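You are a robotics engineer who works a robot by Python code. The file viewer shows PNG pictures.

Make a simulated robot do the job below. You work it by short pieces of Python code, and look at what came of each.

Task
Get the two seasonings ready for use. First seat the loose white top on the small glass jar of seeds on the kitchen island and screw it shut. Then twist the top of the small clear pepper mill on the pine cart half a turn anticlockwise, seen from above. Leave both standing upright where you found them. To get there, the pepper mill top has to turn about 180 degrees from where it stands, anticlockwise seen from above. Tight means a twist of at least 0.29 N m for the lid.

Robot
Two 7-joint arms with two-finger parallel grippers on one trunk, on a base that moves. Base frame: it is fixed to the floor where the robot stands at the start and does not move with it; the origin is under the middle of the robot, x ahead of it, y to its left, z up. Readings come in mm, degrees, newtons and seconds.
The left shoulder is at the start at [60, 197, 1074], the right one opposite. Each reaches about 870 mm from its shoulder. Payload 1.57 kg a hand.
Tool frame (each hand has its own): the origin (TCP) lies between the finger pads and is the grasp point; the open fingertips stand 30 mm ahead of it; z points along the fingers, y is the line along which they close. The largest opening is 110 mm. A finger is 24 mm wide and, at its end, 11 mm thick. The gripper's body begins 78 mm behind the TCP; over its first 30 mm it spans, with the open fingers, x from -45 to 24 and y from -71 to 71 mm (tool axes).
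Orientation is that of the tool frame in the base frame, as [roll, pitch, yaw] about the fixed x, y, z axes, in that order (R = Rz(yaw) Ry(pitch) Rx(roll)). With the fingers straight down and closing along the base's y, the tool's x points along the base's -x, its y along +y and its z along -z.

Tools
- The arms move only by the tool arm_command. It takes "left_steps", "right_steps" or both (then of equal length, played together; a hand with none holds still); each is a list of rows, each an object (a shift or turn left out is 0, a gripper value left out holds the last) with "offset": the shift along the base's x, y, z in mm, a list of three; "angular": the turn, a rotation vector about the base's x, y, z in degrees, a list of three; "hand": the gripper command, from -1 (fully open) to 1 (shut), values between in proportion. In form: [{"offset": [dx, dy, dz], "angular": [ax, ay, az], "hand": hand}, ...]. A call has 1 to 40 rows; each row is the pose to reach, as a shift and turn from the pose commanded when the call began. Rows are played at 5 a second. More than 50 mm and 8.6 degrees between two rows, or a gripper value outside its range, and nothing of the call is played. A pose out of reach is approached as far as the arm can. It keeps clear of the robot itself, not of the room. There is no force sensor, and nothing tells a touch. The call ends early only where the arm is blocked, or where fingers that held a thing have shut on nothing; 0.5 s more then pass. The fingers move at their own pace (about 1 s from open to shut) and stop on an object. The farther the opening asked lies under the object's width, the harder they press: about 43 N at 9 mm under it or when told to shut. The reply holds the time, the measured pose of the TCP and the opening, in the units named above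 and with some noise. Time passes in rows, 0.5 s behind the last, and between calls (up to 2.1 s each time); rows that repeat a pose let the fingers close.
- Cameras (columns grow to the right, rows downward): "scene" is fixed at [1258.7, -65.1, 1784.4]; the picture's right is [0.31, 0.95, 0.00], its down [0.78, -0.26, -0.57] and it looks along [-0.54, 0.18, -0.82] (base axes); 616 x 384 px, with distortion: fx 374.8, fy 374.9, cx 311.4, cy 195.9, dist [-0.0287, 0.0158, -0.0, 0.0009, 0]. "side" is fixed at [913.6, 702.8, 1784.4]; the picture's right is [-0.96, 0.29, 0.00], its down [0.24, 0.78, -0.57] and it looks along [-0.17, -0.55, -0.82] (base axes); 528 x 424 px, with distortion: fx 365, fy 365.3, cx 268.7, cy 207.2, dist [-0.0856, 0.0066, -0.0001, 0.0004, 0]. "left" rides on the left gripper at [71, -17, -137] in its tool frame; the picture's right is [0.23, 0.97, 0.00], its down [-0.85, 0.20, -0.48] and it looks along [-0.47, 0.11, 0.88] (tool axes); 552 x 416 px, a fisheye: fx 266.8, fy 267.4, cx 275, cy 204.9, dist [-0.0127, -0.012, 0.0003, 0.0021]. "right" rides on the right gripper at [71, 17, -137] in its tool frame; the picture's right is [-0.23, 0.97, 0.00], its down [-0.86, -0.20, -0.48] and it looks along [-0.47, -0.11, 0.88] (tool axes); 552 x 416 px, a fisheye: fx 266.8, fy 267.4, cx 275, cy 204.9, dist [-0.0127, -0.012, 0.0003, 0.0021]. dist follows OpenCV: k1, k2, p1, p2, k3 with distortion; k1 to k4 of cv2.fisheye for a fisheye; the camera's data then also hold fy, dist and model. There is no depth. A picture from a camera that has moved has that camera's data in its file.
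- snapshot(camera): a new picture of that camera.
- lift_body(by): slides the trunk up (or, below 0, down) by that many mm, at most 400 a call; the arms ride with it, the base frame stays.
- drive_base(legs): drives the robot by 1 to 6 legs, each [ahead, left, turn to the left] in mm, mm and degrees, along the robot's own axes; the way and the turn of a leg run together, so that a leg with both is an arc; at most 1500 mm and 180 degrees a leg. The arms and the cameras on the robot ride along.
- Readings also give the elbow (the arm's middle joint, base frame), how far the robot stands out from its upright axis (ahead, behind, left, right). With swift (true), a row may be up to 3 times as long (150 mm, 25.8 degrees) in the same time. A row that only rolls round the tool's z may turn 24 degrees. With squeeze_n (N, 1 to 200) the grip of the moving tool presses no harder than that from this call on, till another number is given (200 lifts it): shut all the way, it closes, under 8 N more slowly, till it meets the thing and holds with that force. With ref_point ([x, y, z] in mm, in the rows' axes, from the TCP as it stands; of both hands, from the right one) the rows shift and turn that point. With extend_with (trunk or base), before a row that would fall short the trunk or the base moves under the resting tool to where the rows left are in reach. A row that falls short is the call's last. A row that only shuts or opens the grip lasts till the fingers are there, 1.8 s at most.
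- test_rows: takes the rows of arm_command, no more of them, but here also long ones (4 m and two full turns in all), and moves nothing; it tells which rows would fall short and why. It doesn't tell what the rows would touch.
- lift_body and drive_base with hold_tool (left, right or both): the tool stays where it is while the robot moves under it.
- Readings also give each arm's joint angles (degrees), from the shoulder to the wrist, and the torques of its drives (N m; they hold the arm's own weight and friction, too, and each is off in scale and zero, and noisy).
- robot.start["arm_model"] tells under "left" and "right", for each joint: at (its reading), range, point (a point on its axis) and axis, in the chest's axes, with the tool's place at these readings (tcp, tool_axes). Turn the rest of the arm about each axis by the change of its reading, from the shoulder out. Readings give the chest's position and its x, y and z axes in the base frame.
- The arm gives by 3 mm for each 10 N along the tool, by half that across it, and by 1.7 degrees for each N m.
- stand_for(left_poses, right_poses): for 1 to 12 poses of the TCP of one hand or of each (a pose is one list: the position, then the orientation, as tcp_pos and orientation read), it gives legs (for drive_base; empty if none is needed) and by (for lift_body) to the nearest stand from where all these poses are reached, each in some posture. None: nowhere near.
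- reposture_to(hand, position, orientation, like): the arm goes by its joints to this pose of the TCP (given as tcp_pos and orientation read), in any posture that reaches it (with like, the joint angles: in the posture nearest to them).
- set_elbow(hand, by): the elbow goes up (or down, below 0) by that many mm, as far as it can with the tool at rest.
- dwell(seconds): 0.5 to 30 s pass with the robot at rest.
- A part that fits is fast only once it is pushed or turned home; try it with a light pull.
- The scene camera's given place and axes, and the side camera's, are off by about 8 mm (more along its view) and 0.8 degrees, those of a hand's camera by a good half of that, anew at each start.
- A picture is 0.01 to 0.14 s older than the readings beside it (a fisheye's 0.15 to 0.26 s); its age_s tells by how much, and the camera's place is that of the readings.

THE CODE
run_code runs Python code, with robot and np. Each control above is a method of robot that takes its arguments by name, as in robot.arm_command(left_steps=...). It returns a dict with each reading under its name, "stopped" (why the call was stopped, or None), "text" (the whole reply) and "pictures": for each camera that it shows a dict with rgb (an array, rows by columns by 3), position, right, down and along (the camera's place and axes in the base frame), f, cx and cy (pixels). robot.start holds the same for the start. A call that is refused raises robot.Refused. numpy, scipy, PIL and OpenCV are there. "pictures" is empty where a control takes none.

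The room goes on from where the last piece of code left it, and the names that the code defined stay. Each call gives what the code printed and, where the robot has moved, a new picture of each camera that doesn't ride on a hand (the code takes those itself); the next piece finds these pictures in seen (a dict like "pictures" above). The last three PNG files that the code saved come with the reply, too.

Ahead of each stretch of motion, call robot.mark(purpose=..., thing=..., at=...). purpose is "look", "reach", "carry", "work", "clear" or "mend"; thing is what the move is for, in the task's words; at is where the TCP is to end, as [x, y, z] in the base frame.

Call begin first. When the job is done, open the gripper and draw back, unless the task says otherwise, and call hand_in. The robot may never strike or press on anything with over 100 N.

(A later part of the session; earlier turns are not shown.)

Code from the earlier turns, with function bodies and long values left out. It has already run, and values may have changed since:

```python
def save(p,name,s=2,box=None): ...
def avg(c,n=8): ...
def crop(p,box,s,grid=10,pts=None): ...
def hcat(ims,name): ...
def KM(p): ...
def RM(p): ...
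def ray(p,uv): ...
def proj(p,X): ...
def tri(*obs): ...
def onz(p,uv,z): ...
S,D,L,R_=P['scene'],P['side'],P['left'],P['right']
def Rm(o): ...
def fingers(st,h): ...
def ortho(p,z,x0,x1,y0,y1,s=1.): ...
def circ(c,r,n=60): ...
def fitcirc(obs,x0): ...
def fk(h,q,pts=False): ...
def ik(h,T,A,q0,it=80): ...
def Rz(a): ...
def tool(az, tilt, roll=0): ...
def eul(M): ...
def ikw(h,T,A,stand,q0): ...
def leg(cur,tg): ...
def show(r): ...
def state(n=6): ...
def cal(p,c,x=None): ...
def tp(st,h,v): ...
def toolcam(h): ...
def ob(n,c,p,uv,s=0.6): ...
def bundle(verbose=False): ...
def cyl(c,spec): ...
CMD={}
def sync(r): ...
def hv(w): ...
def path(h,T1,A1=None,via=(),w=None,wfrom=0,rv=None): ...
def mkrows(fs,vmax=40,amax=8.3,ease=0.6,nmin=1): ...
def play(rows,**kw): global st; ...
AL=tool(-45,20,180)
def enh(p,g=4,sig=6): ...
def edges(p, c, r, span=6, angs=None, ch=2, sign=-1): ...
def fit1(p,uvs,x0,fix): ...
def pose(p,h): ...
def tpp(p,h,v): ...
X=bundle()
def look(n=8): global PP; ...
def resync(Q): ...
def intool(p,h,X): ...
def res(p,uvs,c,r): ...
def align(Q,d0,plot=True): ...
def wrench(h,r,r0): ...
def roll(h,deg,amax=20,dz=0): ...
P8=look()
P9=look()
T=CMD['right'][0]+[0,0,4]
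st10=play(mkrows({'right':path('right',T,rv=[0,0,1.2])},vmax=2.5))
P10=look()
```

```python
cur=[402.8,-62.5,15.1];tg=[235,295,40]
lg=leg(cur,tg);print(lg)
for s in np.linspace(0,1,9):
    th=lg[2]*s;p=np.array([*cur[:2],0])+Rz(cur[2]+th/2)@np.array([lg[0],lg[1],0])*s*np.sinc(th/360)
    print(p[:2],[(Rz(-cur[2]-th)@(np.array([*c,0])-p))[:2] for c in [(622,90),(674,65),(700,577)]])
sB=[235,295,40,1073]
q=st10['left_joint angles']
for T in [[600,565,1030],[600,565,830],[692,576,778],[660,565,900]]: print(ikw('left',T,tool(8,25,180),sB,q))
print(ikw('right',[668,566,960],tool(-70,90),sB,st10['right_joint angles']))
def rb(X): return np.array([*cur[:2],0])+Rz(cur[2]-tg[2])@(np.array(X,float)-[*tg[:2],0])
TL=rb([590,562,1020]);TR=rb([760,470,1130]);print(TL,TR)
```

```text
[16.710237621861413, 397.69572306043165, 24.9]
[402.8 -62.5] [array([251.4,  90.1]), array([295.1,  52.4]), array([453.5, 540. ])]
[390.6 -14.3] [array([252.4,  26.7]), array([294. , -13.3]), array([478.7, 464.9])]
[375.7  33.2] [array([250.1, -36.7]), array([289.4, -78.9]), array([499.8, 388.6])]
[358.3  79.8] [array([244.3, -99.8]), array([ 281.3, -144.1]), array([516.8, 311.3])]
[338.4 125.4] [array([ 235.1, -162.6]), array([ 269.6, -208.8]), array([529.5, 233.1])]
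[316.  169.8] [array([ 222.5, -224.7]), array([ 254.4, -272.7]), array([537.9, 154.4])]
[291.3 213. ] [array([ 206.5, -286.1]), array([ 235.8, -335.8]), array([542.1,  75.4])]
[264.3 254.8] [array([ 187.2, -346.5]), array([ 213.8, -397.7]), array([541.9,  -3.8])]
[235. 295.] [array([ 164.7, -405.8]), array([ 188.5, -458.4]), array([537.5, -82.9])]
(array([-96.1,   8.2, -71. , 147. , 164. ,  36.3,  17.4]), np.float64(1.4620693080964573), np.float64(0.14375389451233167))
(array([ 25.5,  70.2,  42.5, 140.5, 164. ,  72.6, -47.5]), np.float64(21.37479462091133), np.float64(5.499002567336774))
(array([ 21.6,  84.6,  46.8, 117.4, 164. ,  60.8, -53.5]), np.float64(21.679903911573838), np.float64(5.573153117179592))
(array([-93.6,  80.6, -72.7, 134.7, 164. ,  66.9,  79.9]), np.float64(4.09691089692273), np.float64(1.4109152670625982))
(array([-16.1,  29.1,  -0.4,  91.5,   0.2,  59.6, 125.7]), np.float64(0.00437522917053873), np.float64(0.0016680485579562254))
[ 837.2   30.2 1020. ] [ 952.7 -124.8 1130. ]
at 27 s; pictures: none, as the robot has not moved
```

```python
for tg in [[200,235,35],[240,220,45],[170,180,25]]:
  sB=[*tg,1073];print('stand',tg,[(Rz(-tg[2])@(np.array([*c,0])-[*tg[:2],0]))[:2] for c in [(622,90),(674,65),(700,577)]])
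  for az in [0,-10]:
    A=tool(az,25,180);q=st10['left_joint angles'];G=np.array([700,577,778])-8*A[:,2];u=Rz(az)[:,0]
    for T in [G-100*u+[0,0,230],G-90*A[:,2],G,G-40*u+[0,0,120]]:
        q,e,ea=ikw('left',T,A,sB,q);print('  ',az,q,round(e,1))
    q,e,ea=ikw('right',G-32*u+[0,0,180],tool(-70,90),sB,st10['right_joint angles']);print('   R',q,round(e,1))
```

```text
stand [200, 235, 35] [array([ 262.5, -360.8]), array([ 290.8, -411.1]), array([605.7,  -6.6])]
   0 [ 12.9  13.3  17.  139.  136.6  40.   17.8] 0.0
   0 [  6.7  54.2  11.6 128.5 149.9  61.7 -10. ] 0.0
   0 [  1.4  64.1  14.  109.6 153.7  52.8  -8.9] 0.0
   0 [  4.5  39.8  14.4 127.  151.3  48.2  -1.4] 0.0
   R [-22.6  47.4  -0.2  59.4   0.1  73.3 127.4] 0.0
   -10 [ 20.5  18.3  16.8 131.2 111.3  44.   29.8] 0.0
   -10 [ 15.4  55.4  13.3 121.8 129.2  54.2  -4.4] 0.0
   -10 [  8.6  65.8  16.9 105.  134.4  46.9  -3.9] 0.0
   -10 [ 15.5  42.9  20.1 121.2 129.3  43.2   5.3] 0.0
   R [-22.9  48.9  -0.2  56.6   0.2  74.6 127.7] 0.0
stand [240, 220, 45] [array([ 178.2, -362. ]), array([ 197.3, -416.5]), array([577.7, -72.8])]
   0 [ 11.5  15.   20.2 136.9 128.8  40.3  20.9] 0.0
   0 [  4.1  54.8  13.8 126.6 143.9  58.4 -10.2] 0.0
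   0 [ -2.2  64.9  16.1 108.2 148.1  50.3  -9. ] 0.0
   0 [  2.3  40.9  17.6 125.3 145.2  46.   -0.9] 0.0
   R [-18.6  38.   -2.2  76.1   1.5  66.  131.2] 0.0
   -10 [ 17.   20.4  19.1 128.2 104.6  44.7  32.7] 0.0
   -10 [ 12.1  56.4  15.7 119.  122.5  50.9  -2.4] 0.0
   -10 [  4.7  66.9  19.4 103.  127.8  44.   -2.3] 0.0
   -10 [ 12.5  44.6  23.4 118.7 122.2  40.8   7.6] 0.0
   R [-18.9  39.3  -2.3  74.    1.6  67.  131.5] 0.0
stand [170, 180, 25] [array([ 371.6, -272.6]), array([ 408.2, -317.2]), array([648.1, 135.8])]
   0 [ 25.6  16.1  11.6 134.2 124.5  41.9  24.9] 0.0
   0 [ 21.   54.3   8.5 124.2 141.   59.   -4.6] 0.0
   0 [ 15.8  64.6  11.9 105.8 145.3  50.5  -3.4] 0.0
   0 [ 20.2  41.1  13.1 122.8 141.1  46.3   4.2] 0.0
   R [-32.1  69.9   0.7  17.8  -0.6  90.8 127.4] 39.1
   -10 [ 30.7  21.5  10.3 125.1 102.3  47.7  35.7] 0.0
   -10 [ 28.5  56.   10.3 116.1 120.   53.4   3.2] 0.0
   -10 [ 22.3  66.5  14.8 100.2 124.9  45.7   3.8] 0.0
   -10 [ 29.2  44.4  17.8 115.9 118.3  43.   13.5] 0.0
   R [-32.4  70.4   0.6  17.   -0.5  90.8 127.6] 43.6
at 27 s; pictures: none, as the robot has not moved
```

```python
tg=[210,245,42];mid=[300,10,19]
for a,b in [(cur,mid),(mid,tg)]:
  lg=leg(a,b);print(lg)
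  for s in np.linspace(0,1,5):
    th=lg[2]*s;p=np.array([*a[:2],0])+Rz(a[2]+th/2)@np.array([lg[0],lg[1],0])*s*np.sinc(th/360)
    print(p[:2],[(Rz(-a[2]-th)@(np.array([*c,0])-p))[:2] for c in [(622,90),(674,65)]])
TL=rb([590,583,1020]);TR=rb([755,465,1130]);print(TL,TR)
AL2=tool(-3+cur[2]-tg[2],25,180)
fl=path('left',TL,AL2,via=[CMD['left'][0]-110*AL[:,2]],w=84)
fr=path('right',TR,tool(-105,90),via=[CMD['right'][0]+[0,0,75],CMD['right'][0]+[-25,-25,90]],w=76)
rows=mkrows({'left':fl,'right':fr},vmax=32)
rows['left_steps']=[{},{'hand':hv(84)},{'hand':hv(84)},{'hand':hv(84)}]+rows['left_steps']
rr_=mkrows({'right':fr},nmin=len(rows['left_steps'])-1)
rows['right_steps']=[{'hand':hv(76)}]+rr_['right_steps']
t=robot.test_rows(**rows);print(t['text'],len(rows['left_steps']))
if 'every row' in t['text']:
    robot.mark(purpose='clear',thing='glass jar of seeds and its white top',at=TR.tolist())
    st11=play(rows,squeeze_n=200);P11=look()
    hcat([crop(P11['left'],(220,90,330,220),7,20),crop(P11['side'],(130,160,180,215),10),crop(P11['scene'],(290,295,335,350),10)],'a.png')
```

```text
[-77.03929033302516, 99.4743629414146, 3.9000000000000004]
[402.8 -62.5] [array([251.4,  90.1]), array([295.1,  52.4])]
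[377.6 -43.7] [array([271.9,  60.8]), array([314.9,  22.4])]
[352.  -25.4] [array([291.9,  31.1]), array([334.3,  -8. ])]
[326.2  -7.5] [array([311.5,   1.1]), array([353.2, -38.7])]
[300.  10.] [array([330.5, -29.2]), array([371.5, -69.8])]
[42.006365604481694, 249.83539341627605, 23.0]
[300.  10.] [array([330.5, -29.2]), array([371.5, -69.8])]
[286.5  71.8] [array([ 312.3, -124. ]), array([ 349.1, -168.5])]
[266.8 132. ] [array([ 284.7, -216.5]), array([ 316.8, -264.4])]
[241.3 189.9] [array([ 248. , -305.7]), array([ 275.1, -356.6])]
[210. 245.] [array([ 202.5, -390.9]), array([ 224.4, -444.2])]
[ 894.6   67.  1020. ] [ 988.4 -112.9 1130. ]
every row is in reach 13
stopped None t 30.6 base [402.8, -62.5, 15.1] chest [405.4, -59.8, 1074.0]
left [893.3, 67.8, 1019.3] [-179.1, -64.9, -31.0] w 83.7 
   q [9.9, 13.1, 20.0, 136.1, 128.2, 38.8, 23.0] tq [1.64, -8.24, 0.92, -4.93, 0.4, 1.31, 0.08] elbow [505.9, 178.7, 1368.3]
right [985.4, -112.2, 1127.3] [-179.6, -0.1, 75.2] w 76.5 
   q [1.1, 28.4, 0.6, 60.3, -0.2, 91.5, 119.6] tq [-0.42, -14.27, 0.36, -6.59, -0.08, 0.07, -0.03] elbow [688.0, -192.8, 1331.5]
left meas-cmd [-1.3  0.8 -0.7] [ 0.4 -0.1 -0.3]
right meas-cmd [-3.   0.7 -2.7] [0.2 0.4 0.2]
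left settled [ 894.5   67.7 1019.4] [-179.2  -64.9  -30.8] d [-0.1  0.7 -0.6] [ 0.3 -0.1 -0.2]
right settled [ 987.2 -112.4 1128.8] [-179.7   -0.    75.1] d [-1.2  0.5 -1.2] [0.1 0.3 0.1]
at 31 s; pictures: scene, side, a.png
```

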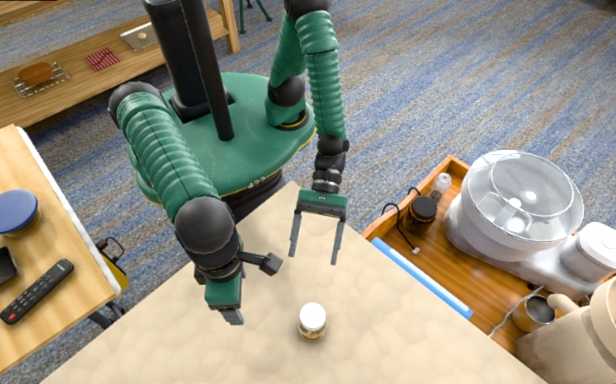

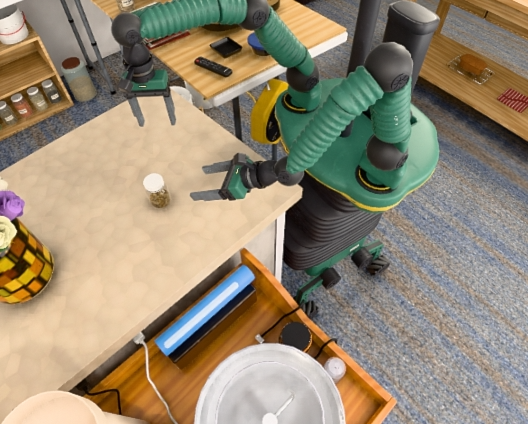

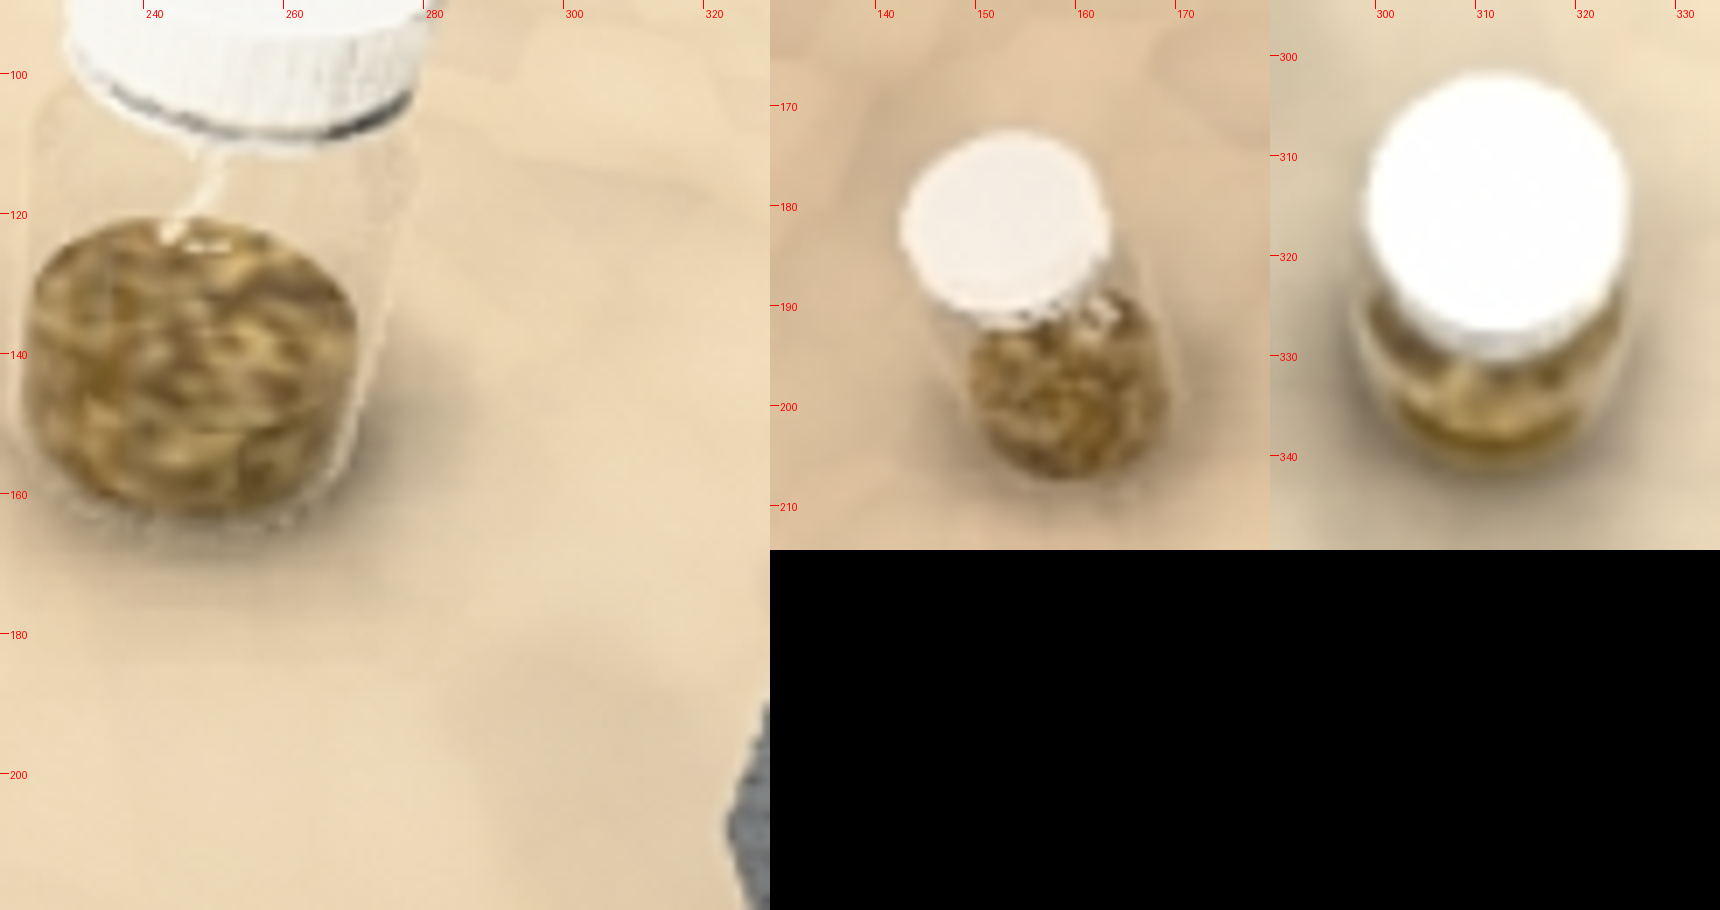

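```python
mid=[268,15,20]
legs=[leg(cur,mid),leg(mid,tg)];print(legs)
a=mid;lg=legs[1]
for s in np.linspace(0,1,7):
    th=lg[2]*s;p=np.array([*a[:2],0])+Rz(a[2]+th/2)@np.array([lg[0],lg[1],0])*s*np.sinc(th/360)
    print(p[:2],[(Rz(-a[2]-th)@(np.array([*c,0])-p))[:2] for c in [(622,90),(674,65)]])
robot.mark(purpose='reach',thing='pepper mill on the pine cart',at=[590,583,1020])
st12=robot.drive_base(legs=legs);show(st12);sync(st12);P12=look()
save(P12['left'],'l.png');save(P12['right'],'r.png')
```

```text
[[-105.18848319768024, 114.57492822454553, 4.9], [69.16717351457399, 228.42132286462785, 22.0]]
[268.  15.] [array([358.3, -50.6]), array([398.6, -91.9])]
[264.5  54.6] [array([ 341.6, -111.1]), array([ 379.2, -154.9])]
[258.6  93.9] [array([ 321.1, -170.4]), array([ 355.8, -216.5])]
[250.1 132.8] [array([ 296.8, -228.2]), array([ 328.5, -276.4])]
[239.1 171. ] [array([ 268.8, -284.4]), array([ 297.4, -334.6])]
[225.7 208.5] [array([ 237.3, -338.7]), array([ 262.6, -390.6])]
[210. 245.] [array([ 202.5, -390.9]), array([ 224.4, -444.2])]
stopped None t 33.9 base [207.3, 246.1, 41.8] chest [207.9, 246.1, 1072.6]
left [585.1, 581.6, 1020.0] [-179.5, -65.1, -3.7] w 83.7 
   q [10.0, 13.2, 20.0, 136.3, 128.3, 39.1, 22.9] tq [1.62, -7.91, 1.23, -5.0, 0.46, 1.34, 0.07] elbow [191.1, 505.9, 1370.4]
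right [749.5, 460.8, 1128.1] [179.9, 0.1, 102.0] w 76.5 
   q [1.0, 28.1, 0.6, 60.7, -0.3, 91.1, 119.6] tq [0.17, -14.25, 0.37, -6.22, -0.06, -0.08, -0.04] elbow [517.3, 257.7, 1332.4]
left settled [ 586.2  580.  1018.2] [-179.6  -65.2   -3.7] d [ 1.1 -1.6 -1.8] [-0.1 -0.1 -0.1]
right settled [ 751.   461.2 1130.2] [179.8   0.  101.8] d [1.5 0.4 2.1] [ 0.1 -0.  -0.2]
at 34 s; pictures: scene, side, l.png, r.png
```

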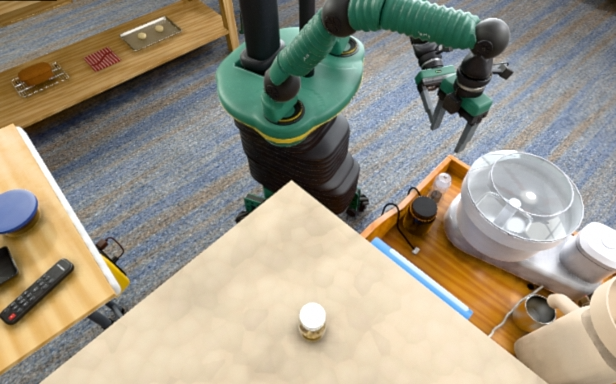

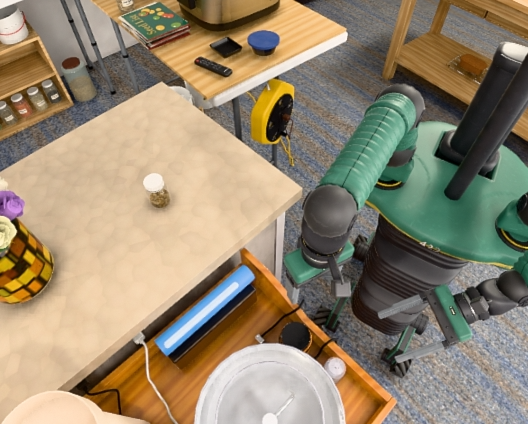

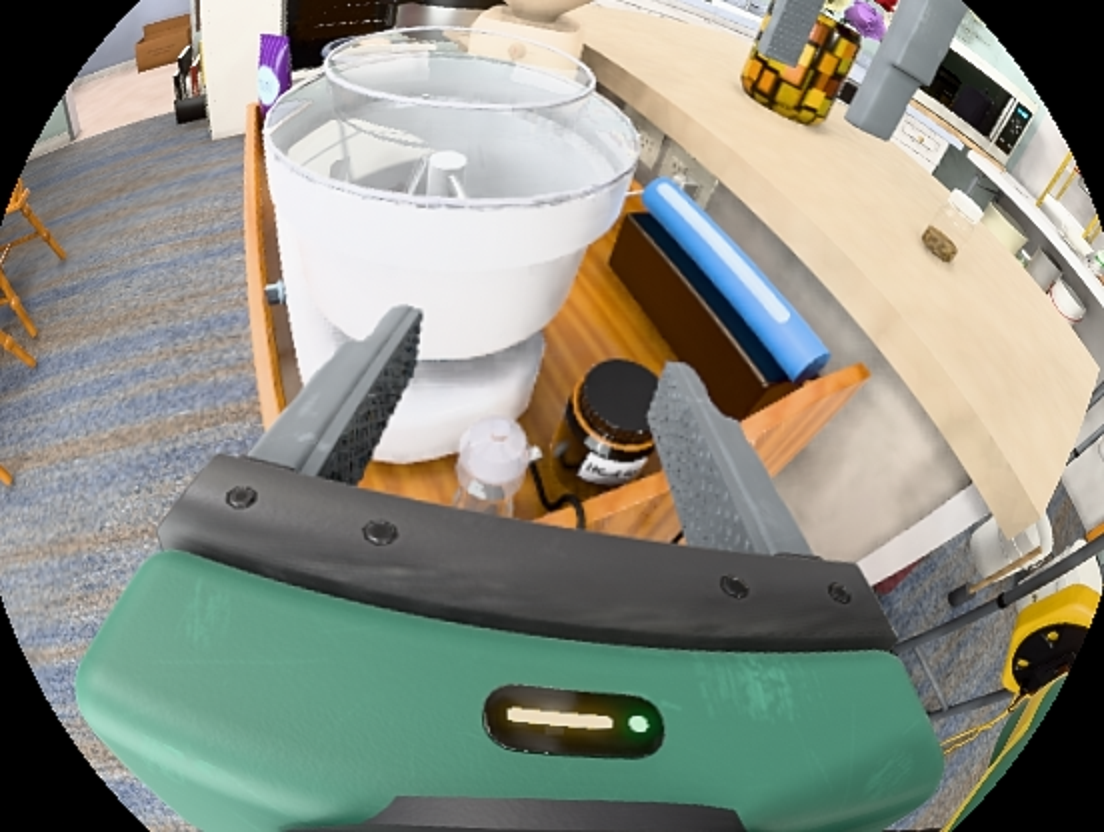

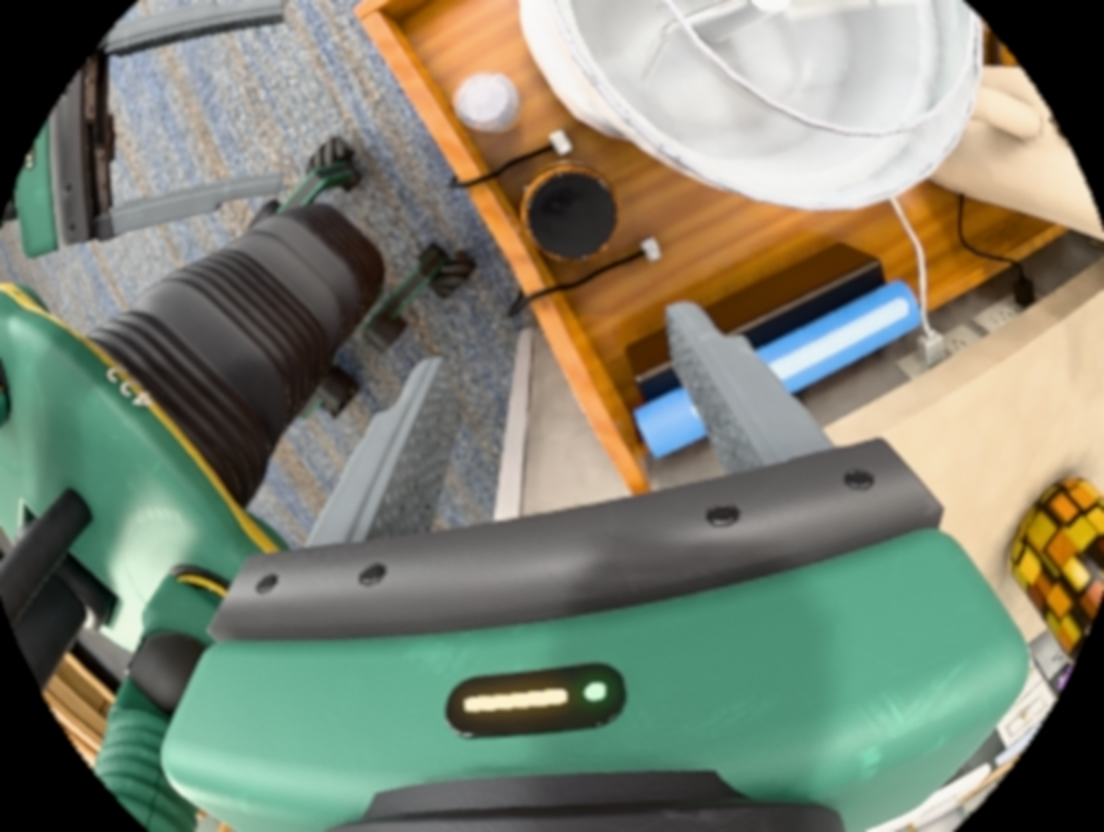

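```python
L12,R12=P12['left'],P12['right'];cL=cal(L12,'left');cR=cal(R12,'right')
MC=X['mill top'];M_=cyl(MC,[(826,17),(795,25),(700,23)])
hcat([crop(L12,(205,195,305,275),9),crop(R12,(205,20,295,105),9)],'a.png')
hcat([crop(L12,(205,195,305,275),7,pts=proj(cL,M_)),crop(R12,(205,20,295,105),7,pts=proj(cR,M_)),crop(S,(415,160,465,220),10,pts=proj(cal(S,'scene'),M_))],'b.png')
print([onz(cR,uv,756) for uv in [(178,5),(189,6),(222,88),(233,80)]])
print(tri((cR,(229,91)),(cal(S,'scene'),(412,187)),(cal(D,'side'),(332,338.5))))
```

```text
[array([570.6, 691.6, 756. ]), array([593. , 684.6, 756. ]), array([650.6, 508.4, 756. ]), array([672.5, 522.3, 756. ])]
(array([664.6, 498.1, 759.4]), [3.6, 3.7, 3.7])
at 34 s; pictures: a.png, b.png
```

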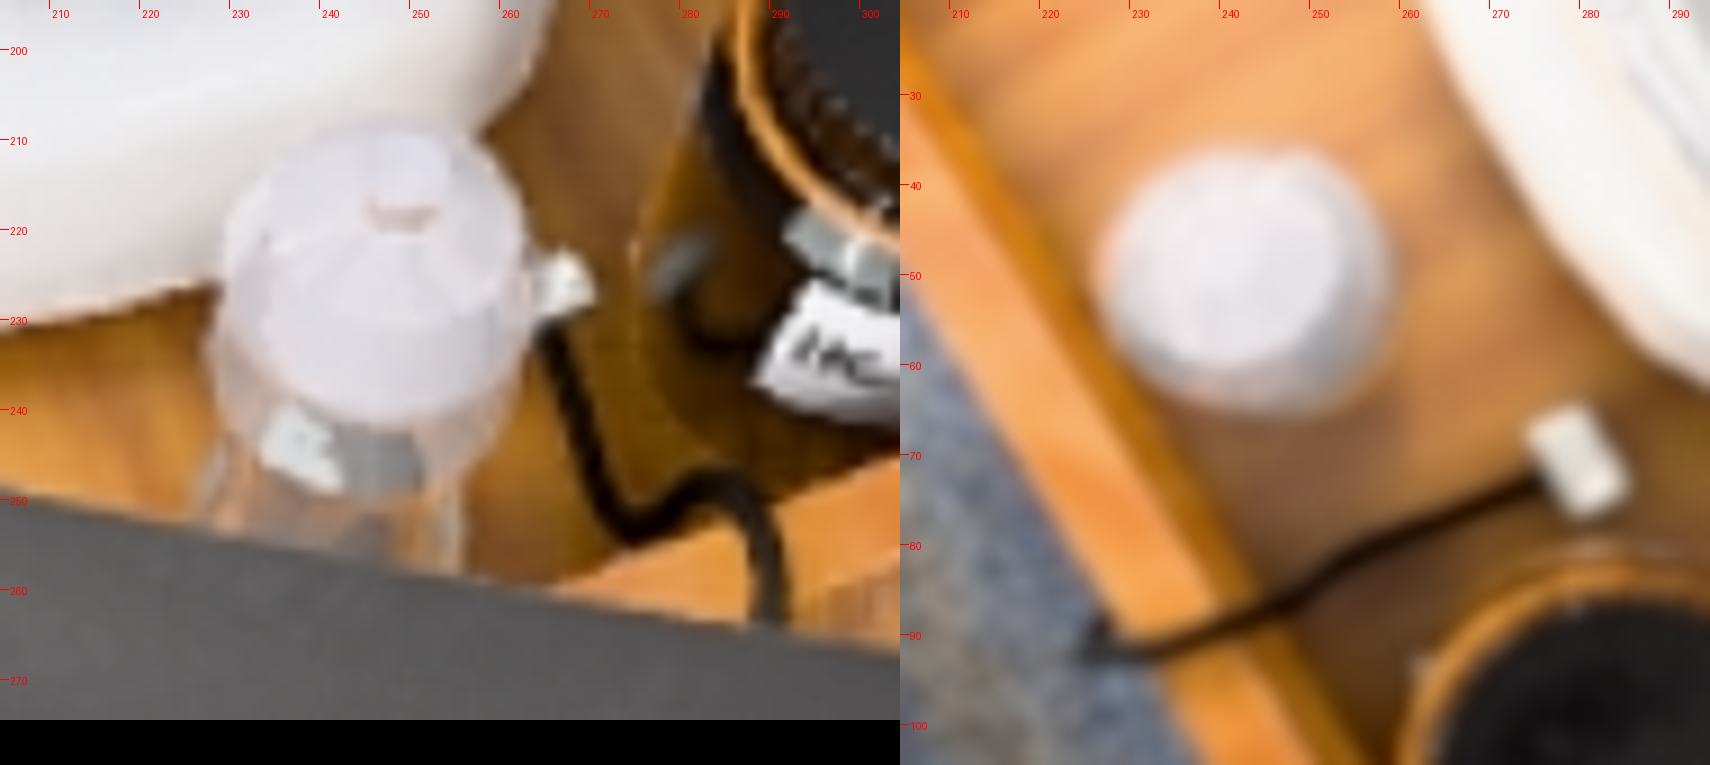

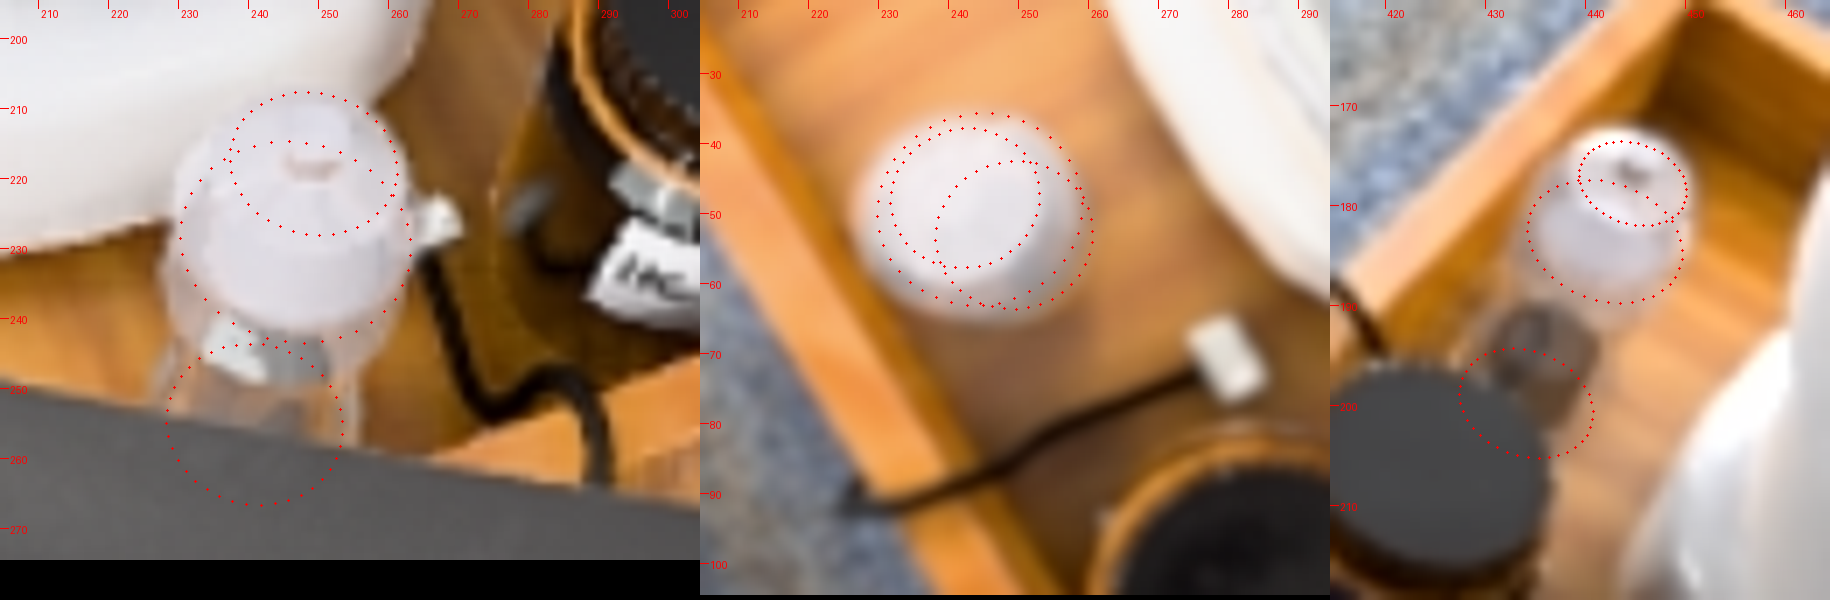

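```python
AM_=tool(-3,25,180);G=np.array([699,577.5,778])-8*AM_[:,2];T=G-80*AM_[:,2]
rows=mkrows({'left':path('left',T,AM_,via=[T-50*AM_[:,2]+[0,0,20]])},vmax=38)
t=robot.test_rows(**rows);print(t['text'],T)
if 'every row' in t['text']:
    robot.mark(purpose='reach',thing='pepper mill body',at=T.tolist())
    st13=play(rows);P13=look(12)
    L13=P13['left'];cL=cal(L13,'left')
    M_=cyl([699,577.5],[(826,17),(795,25),(760,25)])
    hcat([crop(L13,(200,70,350,250),5.5),crop(L13,(200,70,350,250),5.5,pts=proj(cL,M_))],'a.png');save(P13['right'],'r.png')
```

```text
every row is in reach [619.4 581.7 815.2]
stopped None t 36.3 base [207.7, 245.7, 41.8] chest [208.8, 245.1, 1073.3]
left [621.7, 578.6, 815.7] [-179.5, -65.1, -3.8] w 83.7 
   q [0.3, 55.3, 12.8, 123.4, 145.7, 57.4, -8.6] tq [1.24, -14.15, 2.16, -2.0, 0.11, 1.4, 0.01] elbow [330.8, 610.6, 1225.2]
right [751.3, 459.3, 1128.3] [180.0, 0.0, 102.0] w 76.5 
   q [1.0, 27.9, 0.6, 60.8, -0.3, 91.1, 119.6] tq [-0.18, -14.2, 0.24, -6.67, -0.13, 0.06, -0.03] elbow [515.2, 251.4, 1332.6]
left meas-cmd [ 2.3 -3.1  0.5] [ 0.2 -0.1 -0.3]
right meas-cmd [ 1.8 -1.5  0.2] [ 0.1  0.1 -0. ]
left settled [622.  579.3 817.5] [-179.6  -65.2   -3.7] d [ 2.7 -2.4  2.3] [ 0.2 -0.2 -0.3]
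right settled [ 752.1  460.1 1130.1] [179.9  -0.  101.9] d [ 2.6 -0.7  2. ] [ 0.1  0.1 -0.1]
at 36 s; pictures: scene, side, a.png, r.png
```

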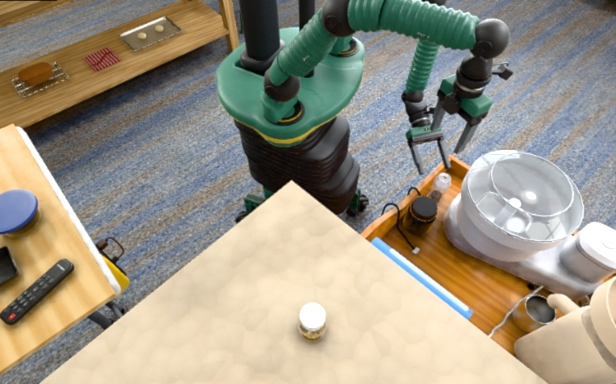

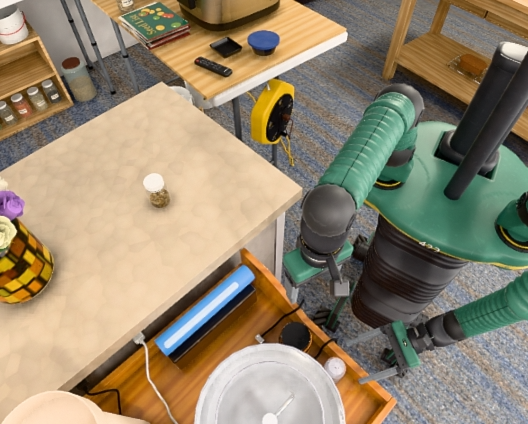

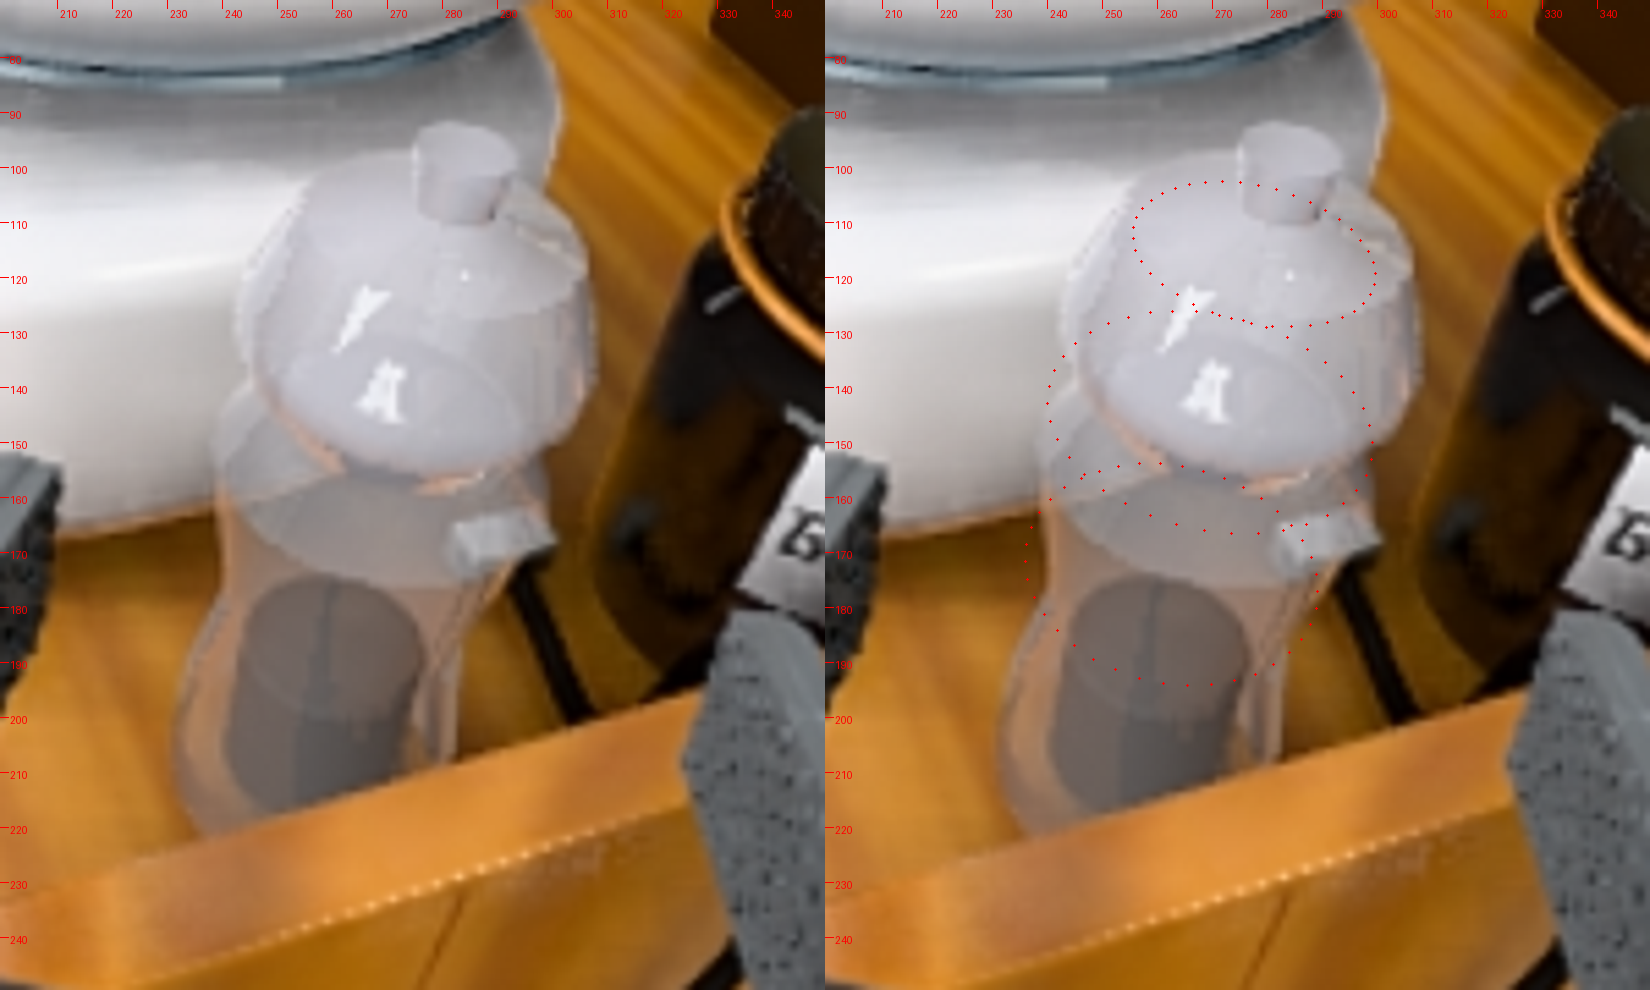

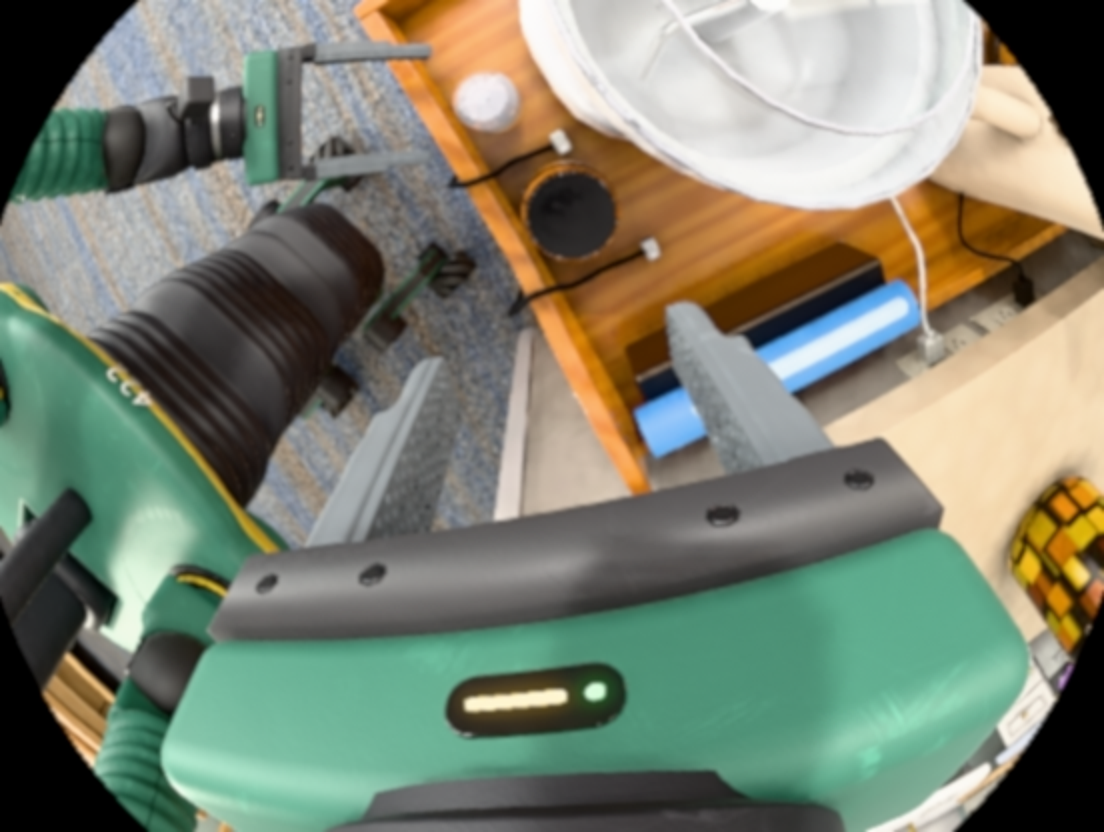

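```python
print('knob top',tri((cL,(284.5,97)),(cal(L12,'left'),(250,212.5)),(cal(R12,'right'),(240.5,48.5))))
sl=[(257,103),(250,110),(244,120),(242,128),(244,137),(240,146),(238.5,155),(239.7,168),(239,177),(234,188),(231,202),(232,214),(236,221)]
sr=[(301,108),(306,117),(307.5,127),(308.3,137),(305,146),(298,152),(299.5,160),(294,171),(285,182),(283,192),(282.5,205)]
def prof(pts,c,zs):
    pts=np.array(pts,float);t=np.linspace(0,len(pts)-1,80);pp=np.c_[np.interp(t,range(len(pts)),pts[:,0]),np.interp(t,range(len(pts)),pts[:,1])]
    return np.array([min(np.linalg.norm(onz(cL,uv,z)[:2]-c) for uv in pp) for z in zs])
zs=np.arange(836,696,-4);a=prof(sl,[699,577.5],zs);b=prof(sr,[699,577.5],zs)
for z,x,y in zip(zs,a,b): print(z,round(x+y,1),round((x-y)/2,1))
cR=cal(P13['right'],'right')
for z in [750,756,762]:
    w=[onz(cL,uv,z) for uv in [(236,222),(325,195),(236,242),(323,215)]]+[onz(cR,uv,z) for uv in [(205,32),(239,86),(205,58),(227,88)]]
    print(z,[round((p[:2]-[699,577.5])@[.885,.466],1) for p in w])
```

```text
knob top (array([699.1, 576.2, 841.9]), [0.7, 1.9, 1.7])
836 33.1 1.1
832 35.3 -0.5
828 40.1 -1.2
824 44.3 -1.2
820 47.8 -1.2
816 50.5 -1.3
812 52.2 -1.4
808 50.8 -1.1
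804 48.1 -1.0
800 46.7 -0.9
796 46.8 -0.8
792 48.4 -0.8
788 50.7 -1.2
784 51.4 -1.2
780 51.1 -1.0
776 49.5 -0.9
772 47.9 -0.7
768 46.3 -0.6
764 44.8 -0.4
760 44.1 -0.3
756 43.9 -0.4
752 44.0 -0.7
748 44.5 -0.9
744 45.2 -0.9
740 46.3 -0.7
736 47.8 -0.7
732 49.4 -0.8
728 50.9 -0.8
724 52.0 -1.1
720 53.1 -1.4
716 54.1 -1.7
712 55.3 -2.1
708 56.4 -2.7
704 57.5 -3.7
700 58.7 -4.8
750 [np.float64(-36.6), np.float64(-35.2), np.float64(-54.1), np.float64(-54.9), np.float64(-46.6), np.float64(-46.5), np.float64(-73.4), np.float64(-68.2)]
756 [np.float64(-39.9), np.float64(-38.5), np.float64(-56.8), np.float64(-57.6), np.float64(-45.8), np.float64(-45.7), np.float64(-72.2), np.float64(-67.1)]
762 [np.float64(-43.1), np.float64(-41.9), np.float64(-59.5), np.float64(-60.3), np.float64(-45.0), np.float64(-44.8), np.float64(-71.1), np.float64(-66.0)]
at 36 s; pictures: none, as the robot has not moved
```

```python
resync(P13)
MA=np.array([699,576.4]);AM_=tool(-3,18,180);G=np.array([*MA,777])-14*AM_[:,2]
rows=mkrows({'left':path('left',G,AM_,w=72)},vmax=20)
t=robot.test_rows(**rows);print(t['text'],G)
if 'every row' in t['text']:
    robot.mark(purpose='reach',thing='pepper mill body',at=G.tolist())
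    st14=play(rows);P14=look(12)
    L14=P14['left'];cL=cal(L14,'left')
    M_=cyl(MA,[(842,6.5),(812,26),(784,25.7)])
    hcat([crop(L14,(195,70,355,270),5),crop(L14,(195,70,355,270),5,pts=proj(cL,M_))],'a.png');crop(P14['right'],(130,0,310,130),6,20).save('r.png')
```

```text
every row is in reach [685.7 577.1 781.3]
stopped None t 38.5 base [207.7, 245.7, 41.8] chest [208.9, 245.0, 1073.3]
left [685.0, 578.1, 777.9] [178.7, -71.9, -1.5] w 71.9 
   q [-3.0, 69.1, 14.6, 106.4, 146.6, 60.0, -8.7] tq [1.65, -15.63, 2.5, -2.61, -0.05, 1.32, 0.06] elbow [362.2, 613.5, 1155.0]
right [751.4, 459.2, 1128.2] [180.0, 0.0, 102.0] w 76.5 
   q [1.0, 27.9, 0.6, 60.8, -0.3, 91.1, 119.6] tq [-0.09, -14.36, 0.36, -6.26, -0.02, -0.01, -0.05] elbow [515.2, 251.4, 1332.6]
left meas-cmd [-0.7  1.  -3.4] [-0.4  0.1  0.3]
right meas-cmd [-0.7 -0.9 -1.9] [-0.   0.1  0.1]
left settled [685.5 578.6 779. ] [178.6 -71.8  -1.4] d [-0.2  1.5 -2.3] [-0.4  0.2  0.3]
right settled [ 752.2  460.  1130. ] [180.   -0.  101.9] d [ 0.2 -0.1 -0.1] [ 0.  0. -0.]
at 39 s; pictures: scene, side, a.png, r.png
```

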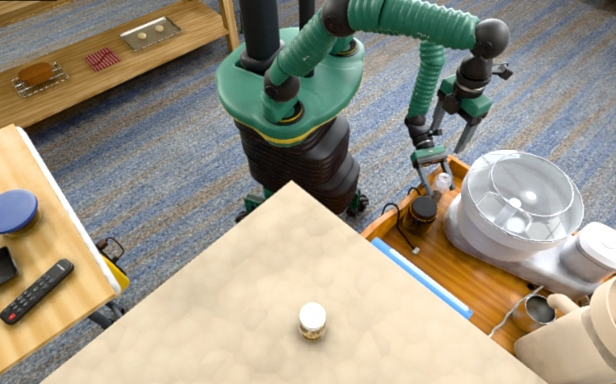

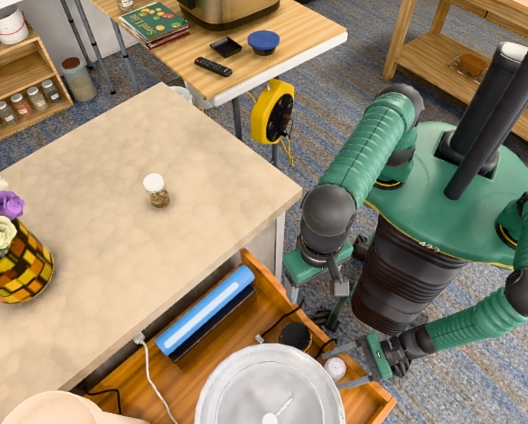

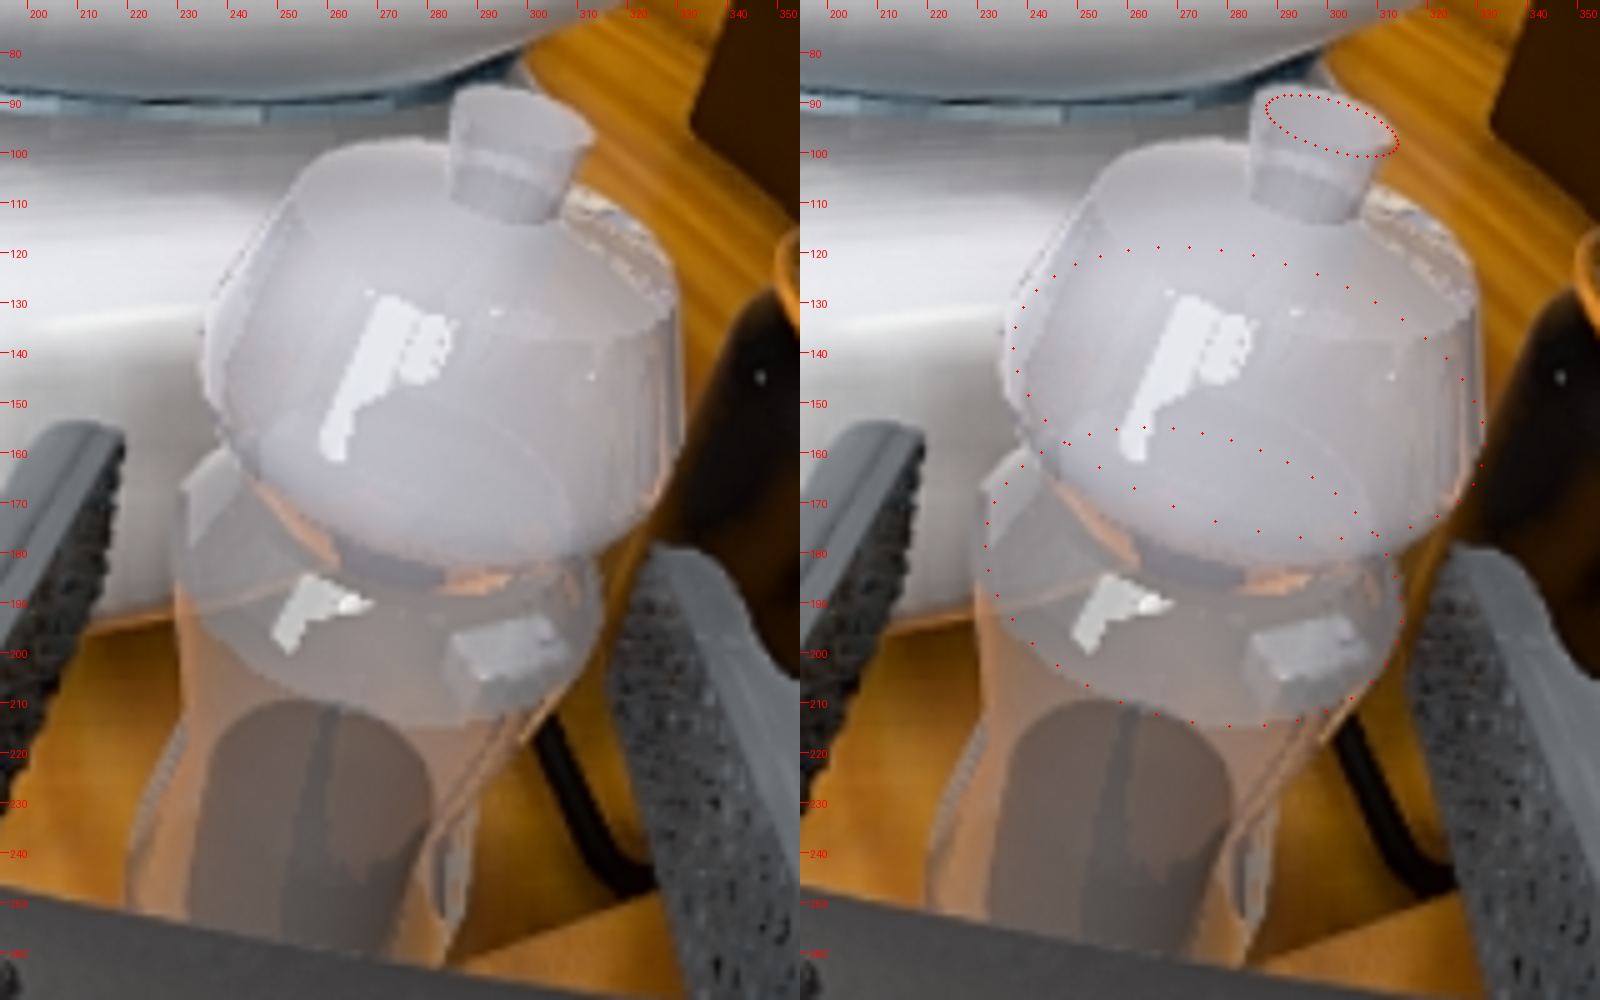

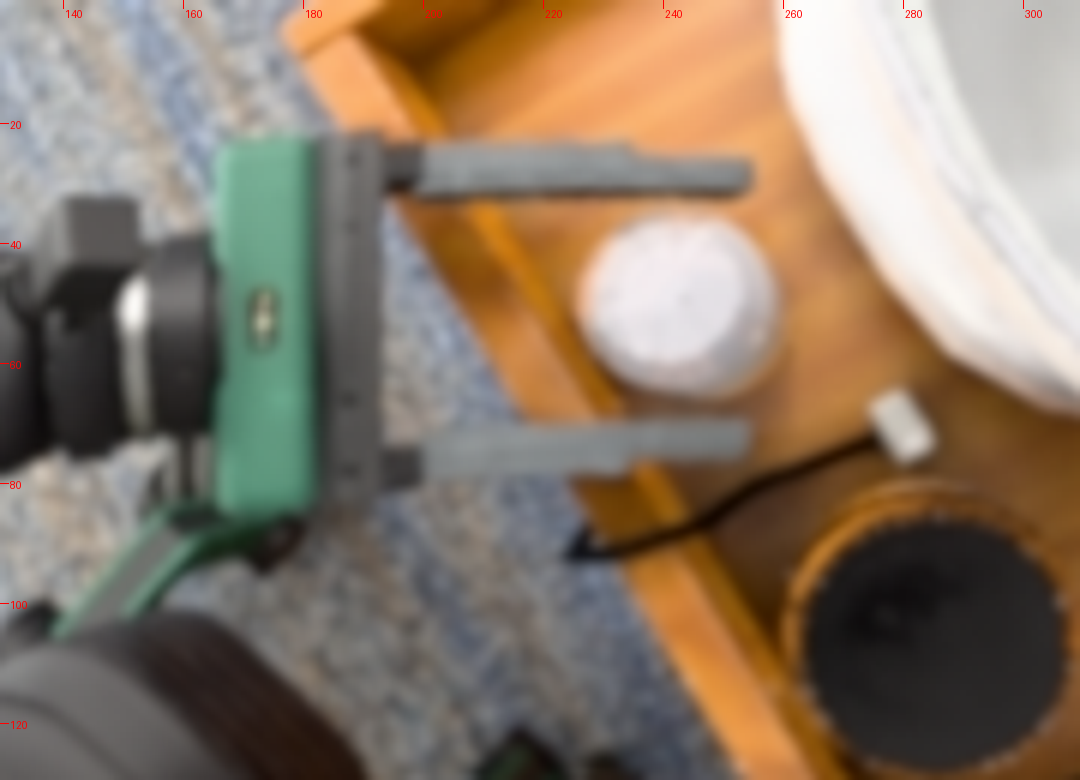

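```python
robot.mark(purpose='reach',thing='pepper mill body',at=(CMD['left'][0]+[1,-.7,3]).tolist())
st15=play({'left_steps':[{'offset':[1,-.7,3],'hand':hv(62)},{'offset':[1,-.7,3],'hand':1}]},squeeze_n=38);P15=look(12)
GM=CMD['left']
L15=P15['left'];cL=cal(L15,'left')
hcat([crop(L15,(195,70,355,270),5),crop(L15,(195,70,355,270),5,pts=proj(cL,M_))],'a.png');crop(P15['right'],(130,0,310,130),6,20).save('r.png')
```

```text
stopped None t 39.7 base [207.7, 245.7, 41.8] chest [208.7, 244.8, 1073.3]
left [685.7, 576.7, 781.1] [179.3, -71.8, -2.2] w 52.5 
   q [-3.1, 68.6, 14.7, 106.8, 146.9, 59.8, -8.9] tq [1.91, -14.58, 2.08, -2.78, 0.26, 1.23, -0.05] elbow [360.1, 615.2, 1157.3]
right [751.1, 459.0, 1128.5] [180.0, 0.0, 102.0] w 76.5 
   q [1.0, 27.9, 0.6, 60.8, -0.3, 91.1, 119.6] tq [0.36, -14.38, 0.19, -6.38, 0.0, -0.04, 0.02] elbow [515.2, 251.4, 1332.6]
left meas-cmd [-1.   0.3 -3.2] [-0.2  0.2  0.1]
right meas-cmd [-1.  -1.1 -1.6] [-0.   0.1  0.1]
left settled [685.7 576.8 781.9] [179.3 -71.8  -2.2] d [-1.   0.4 -2.5] [-0.2  0.2  0.2]
right settled [ 751.9  459.7 1130.2] [179.9  -0.  101.9] d [-0.2 -0.4  0.2] [ 0. -0. -0.]
at 40 s; pictures: scene, side, a.png, r.png
```

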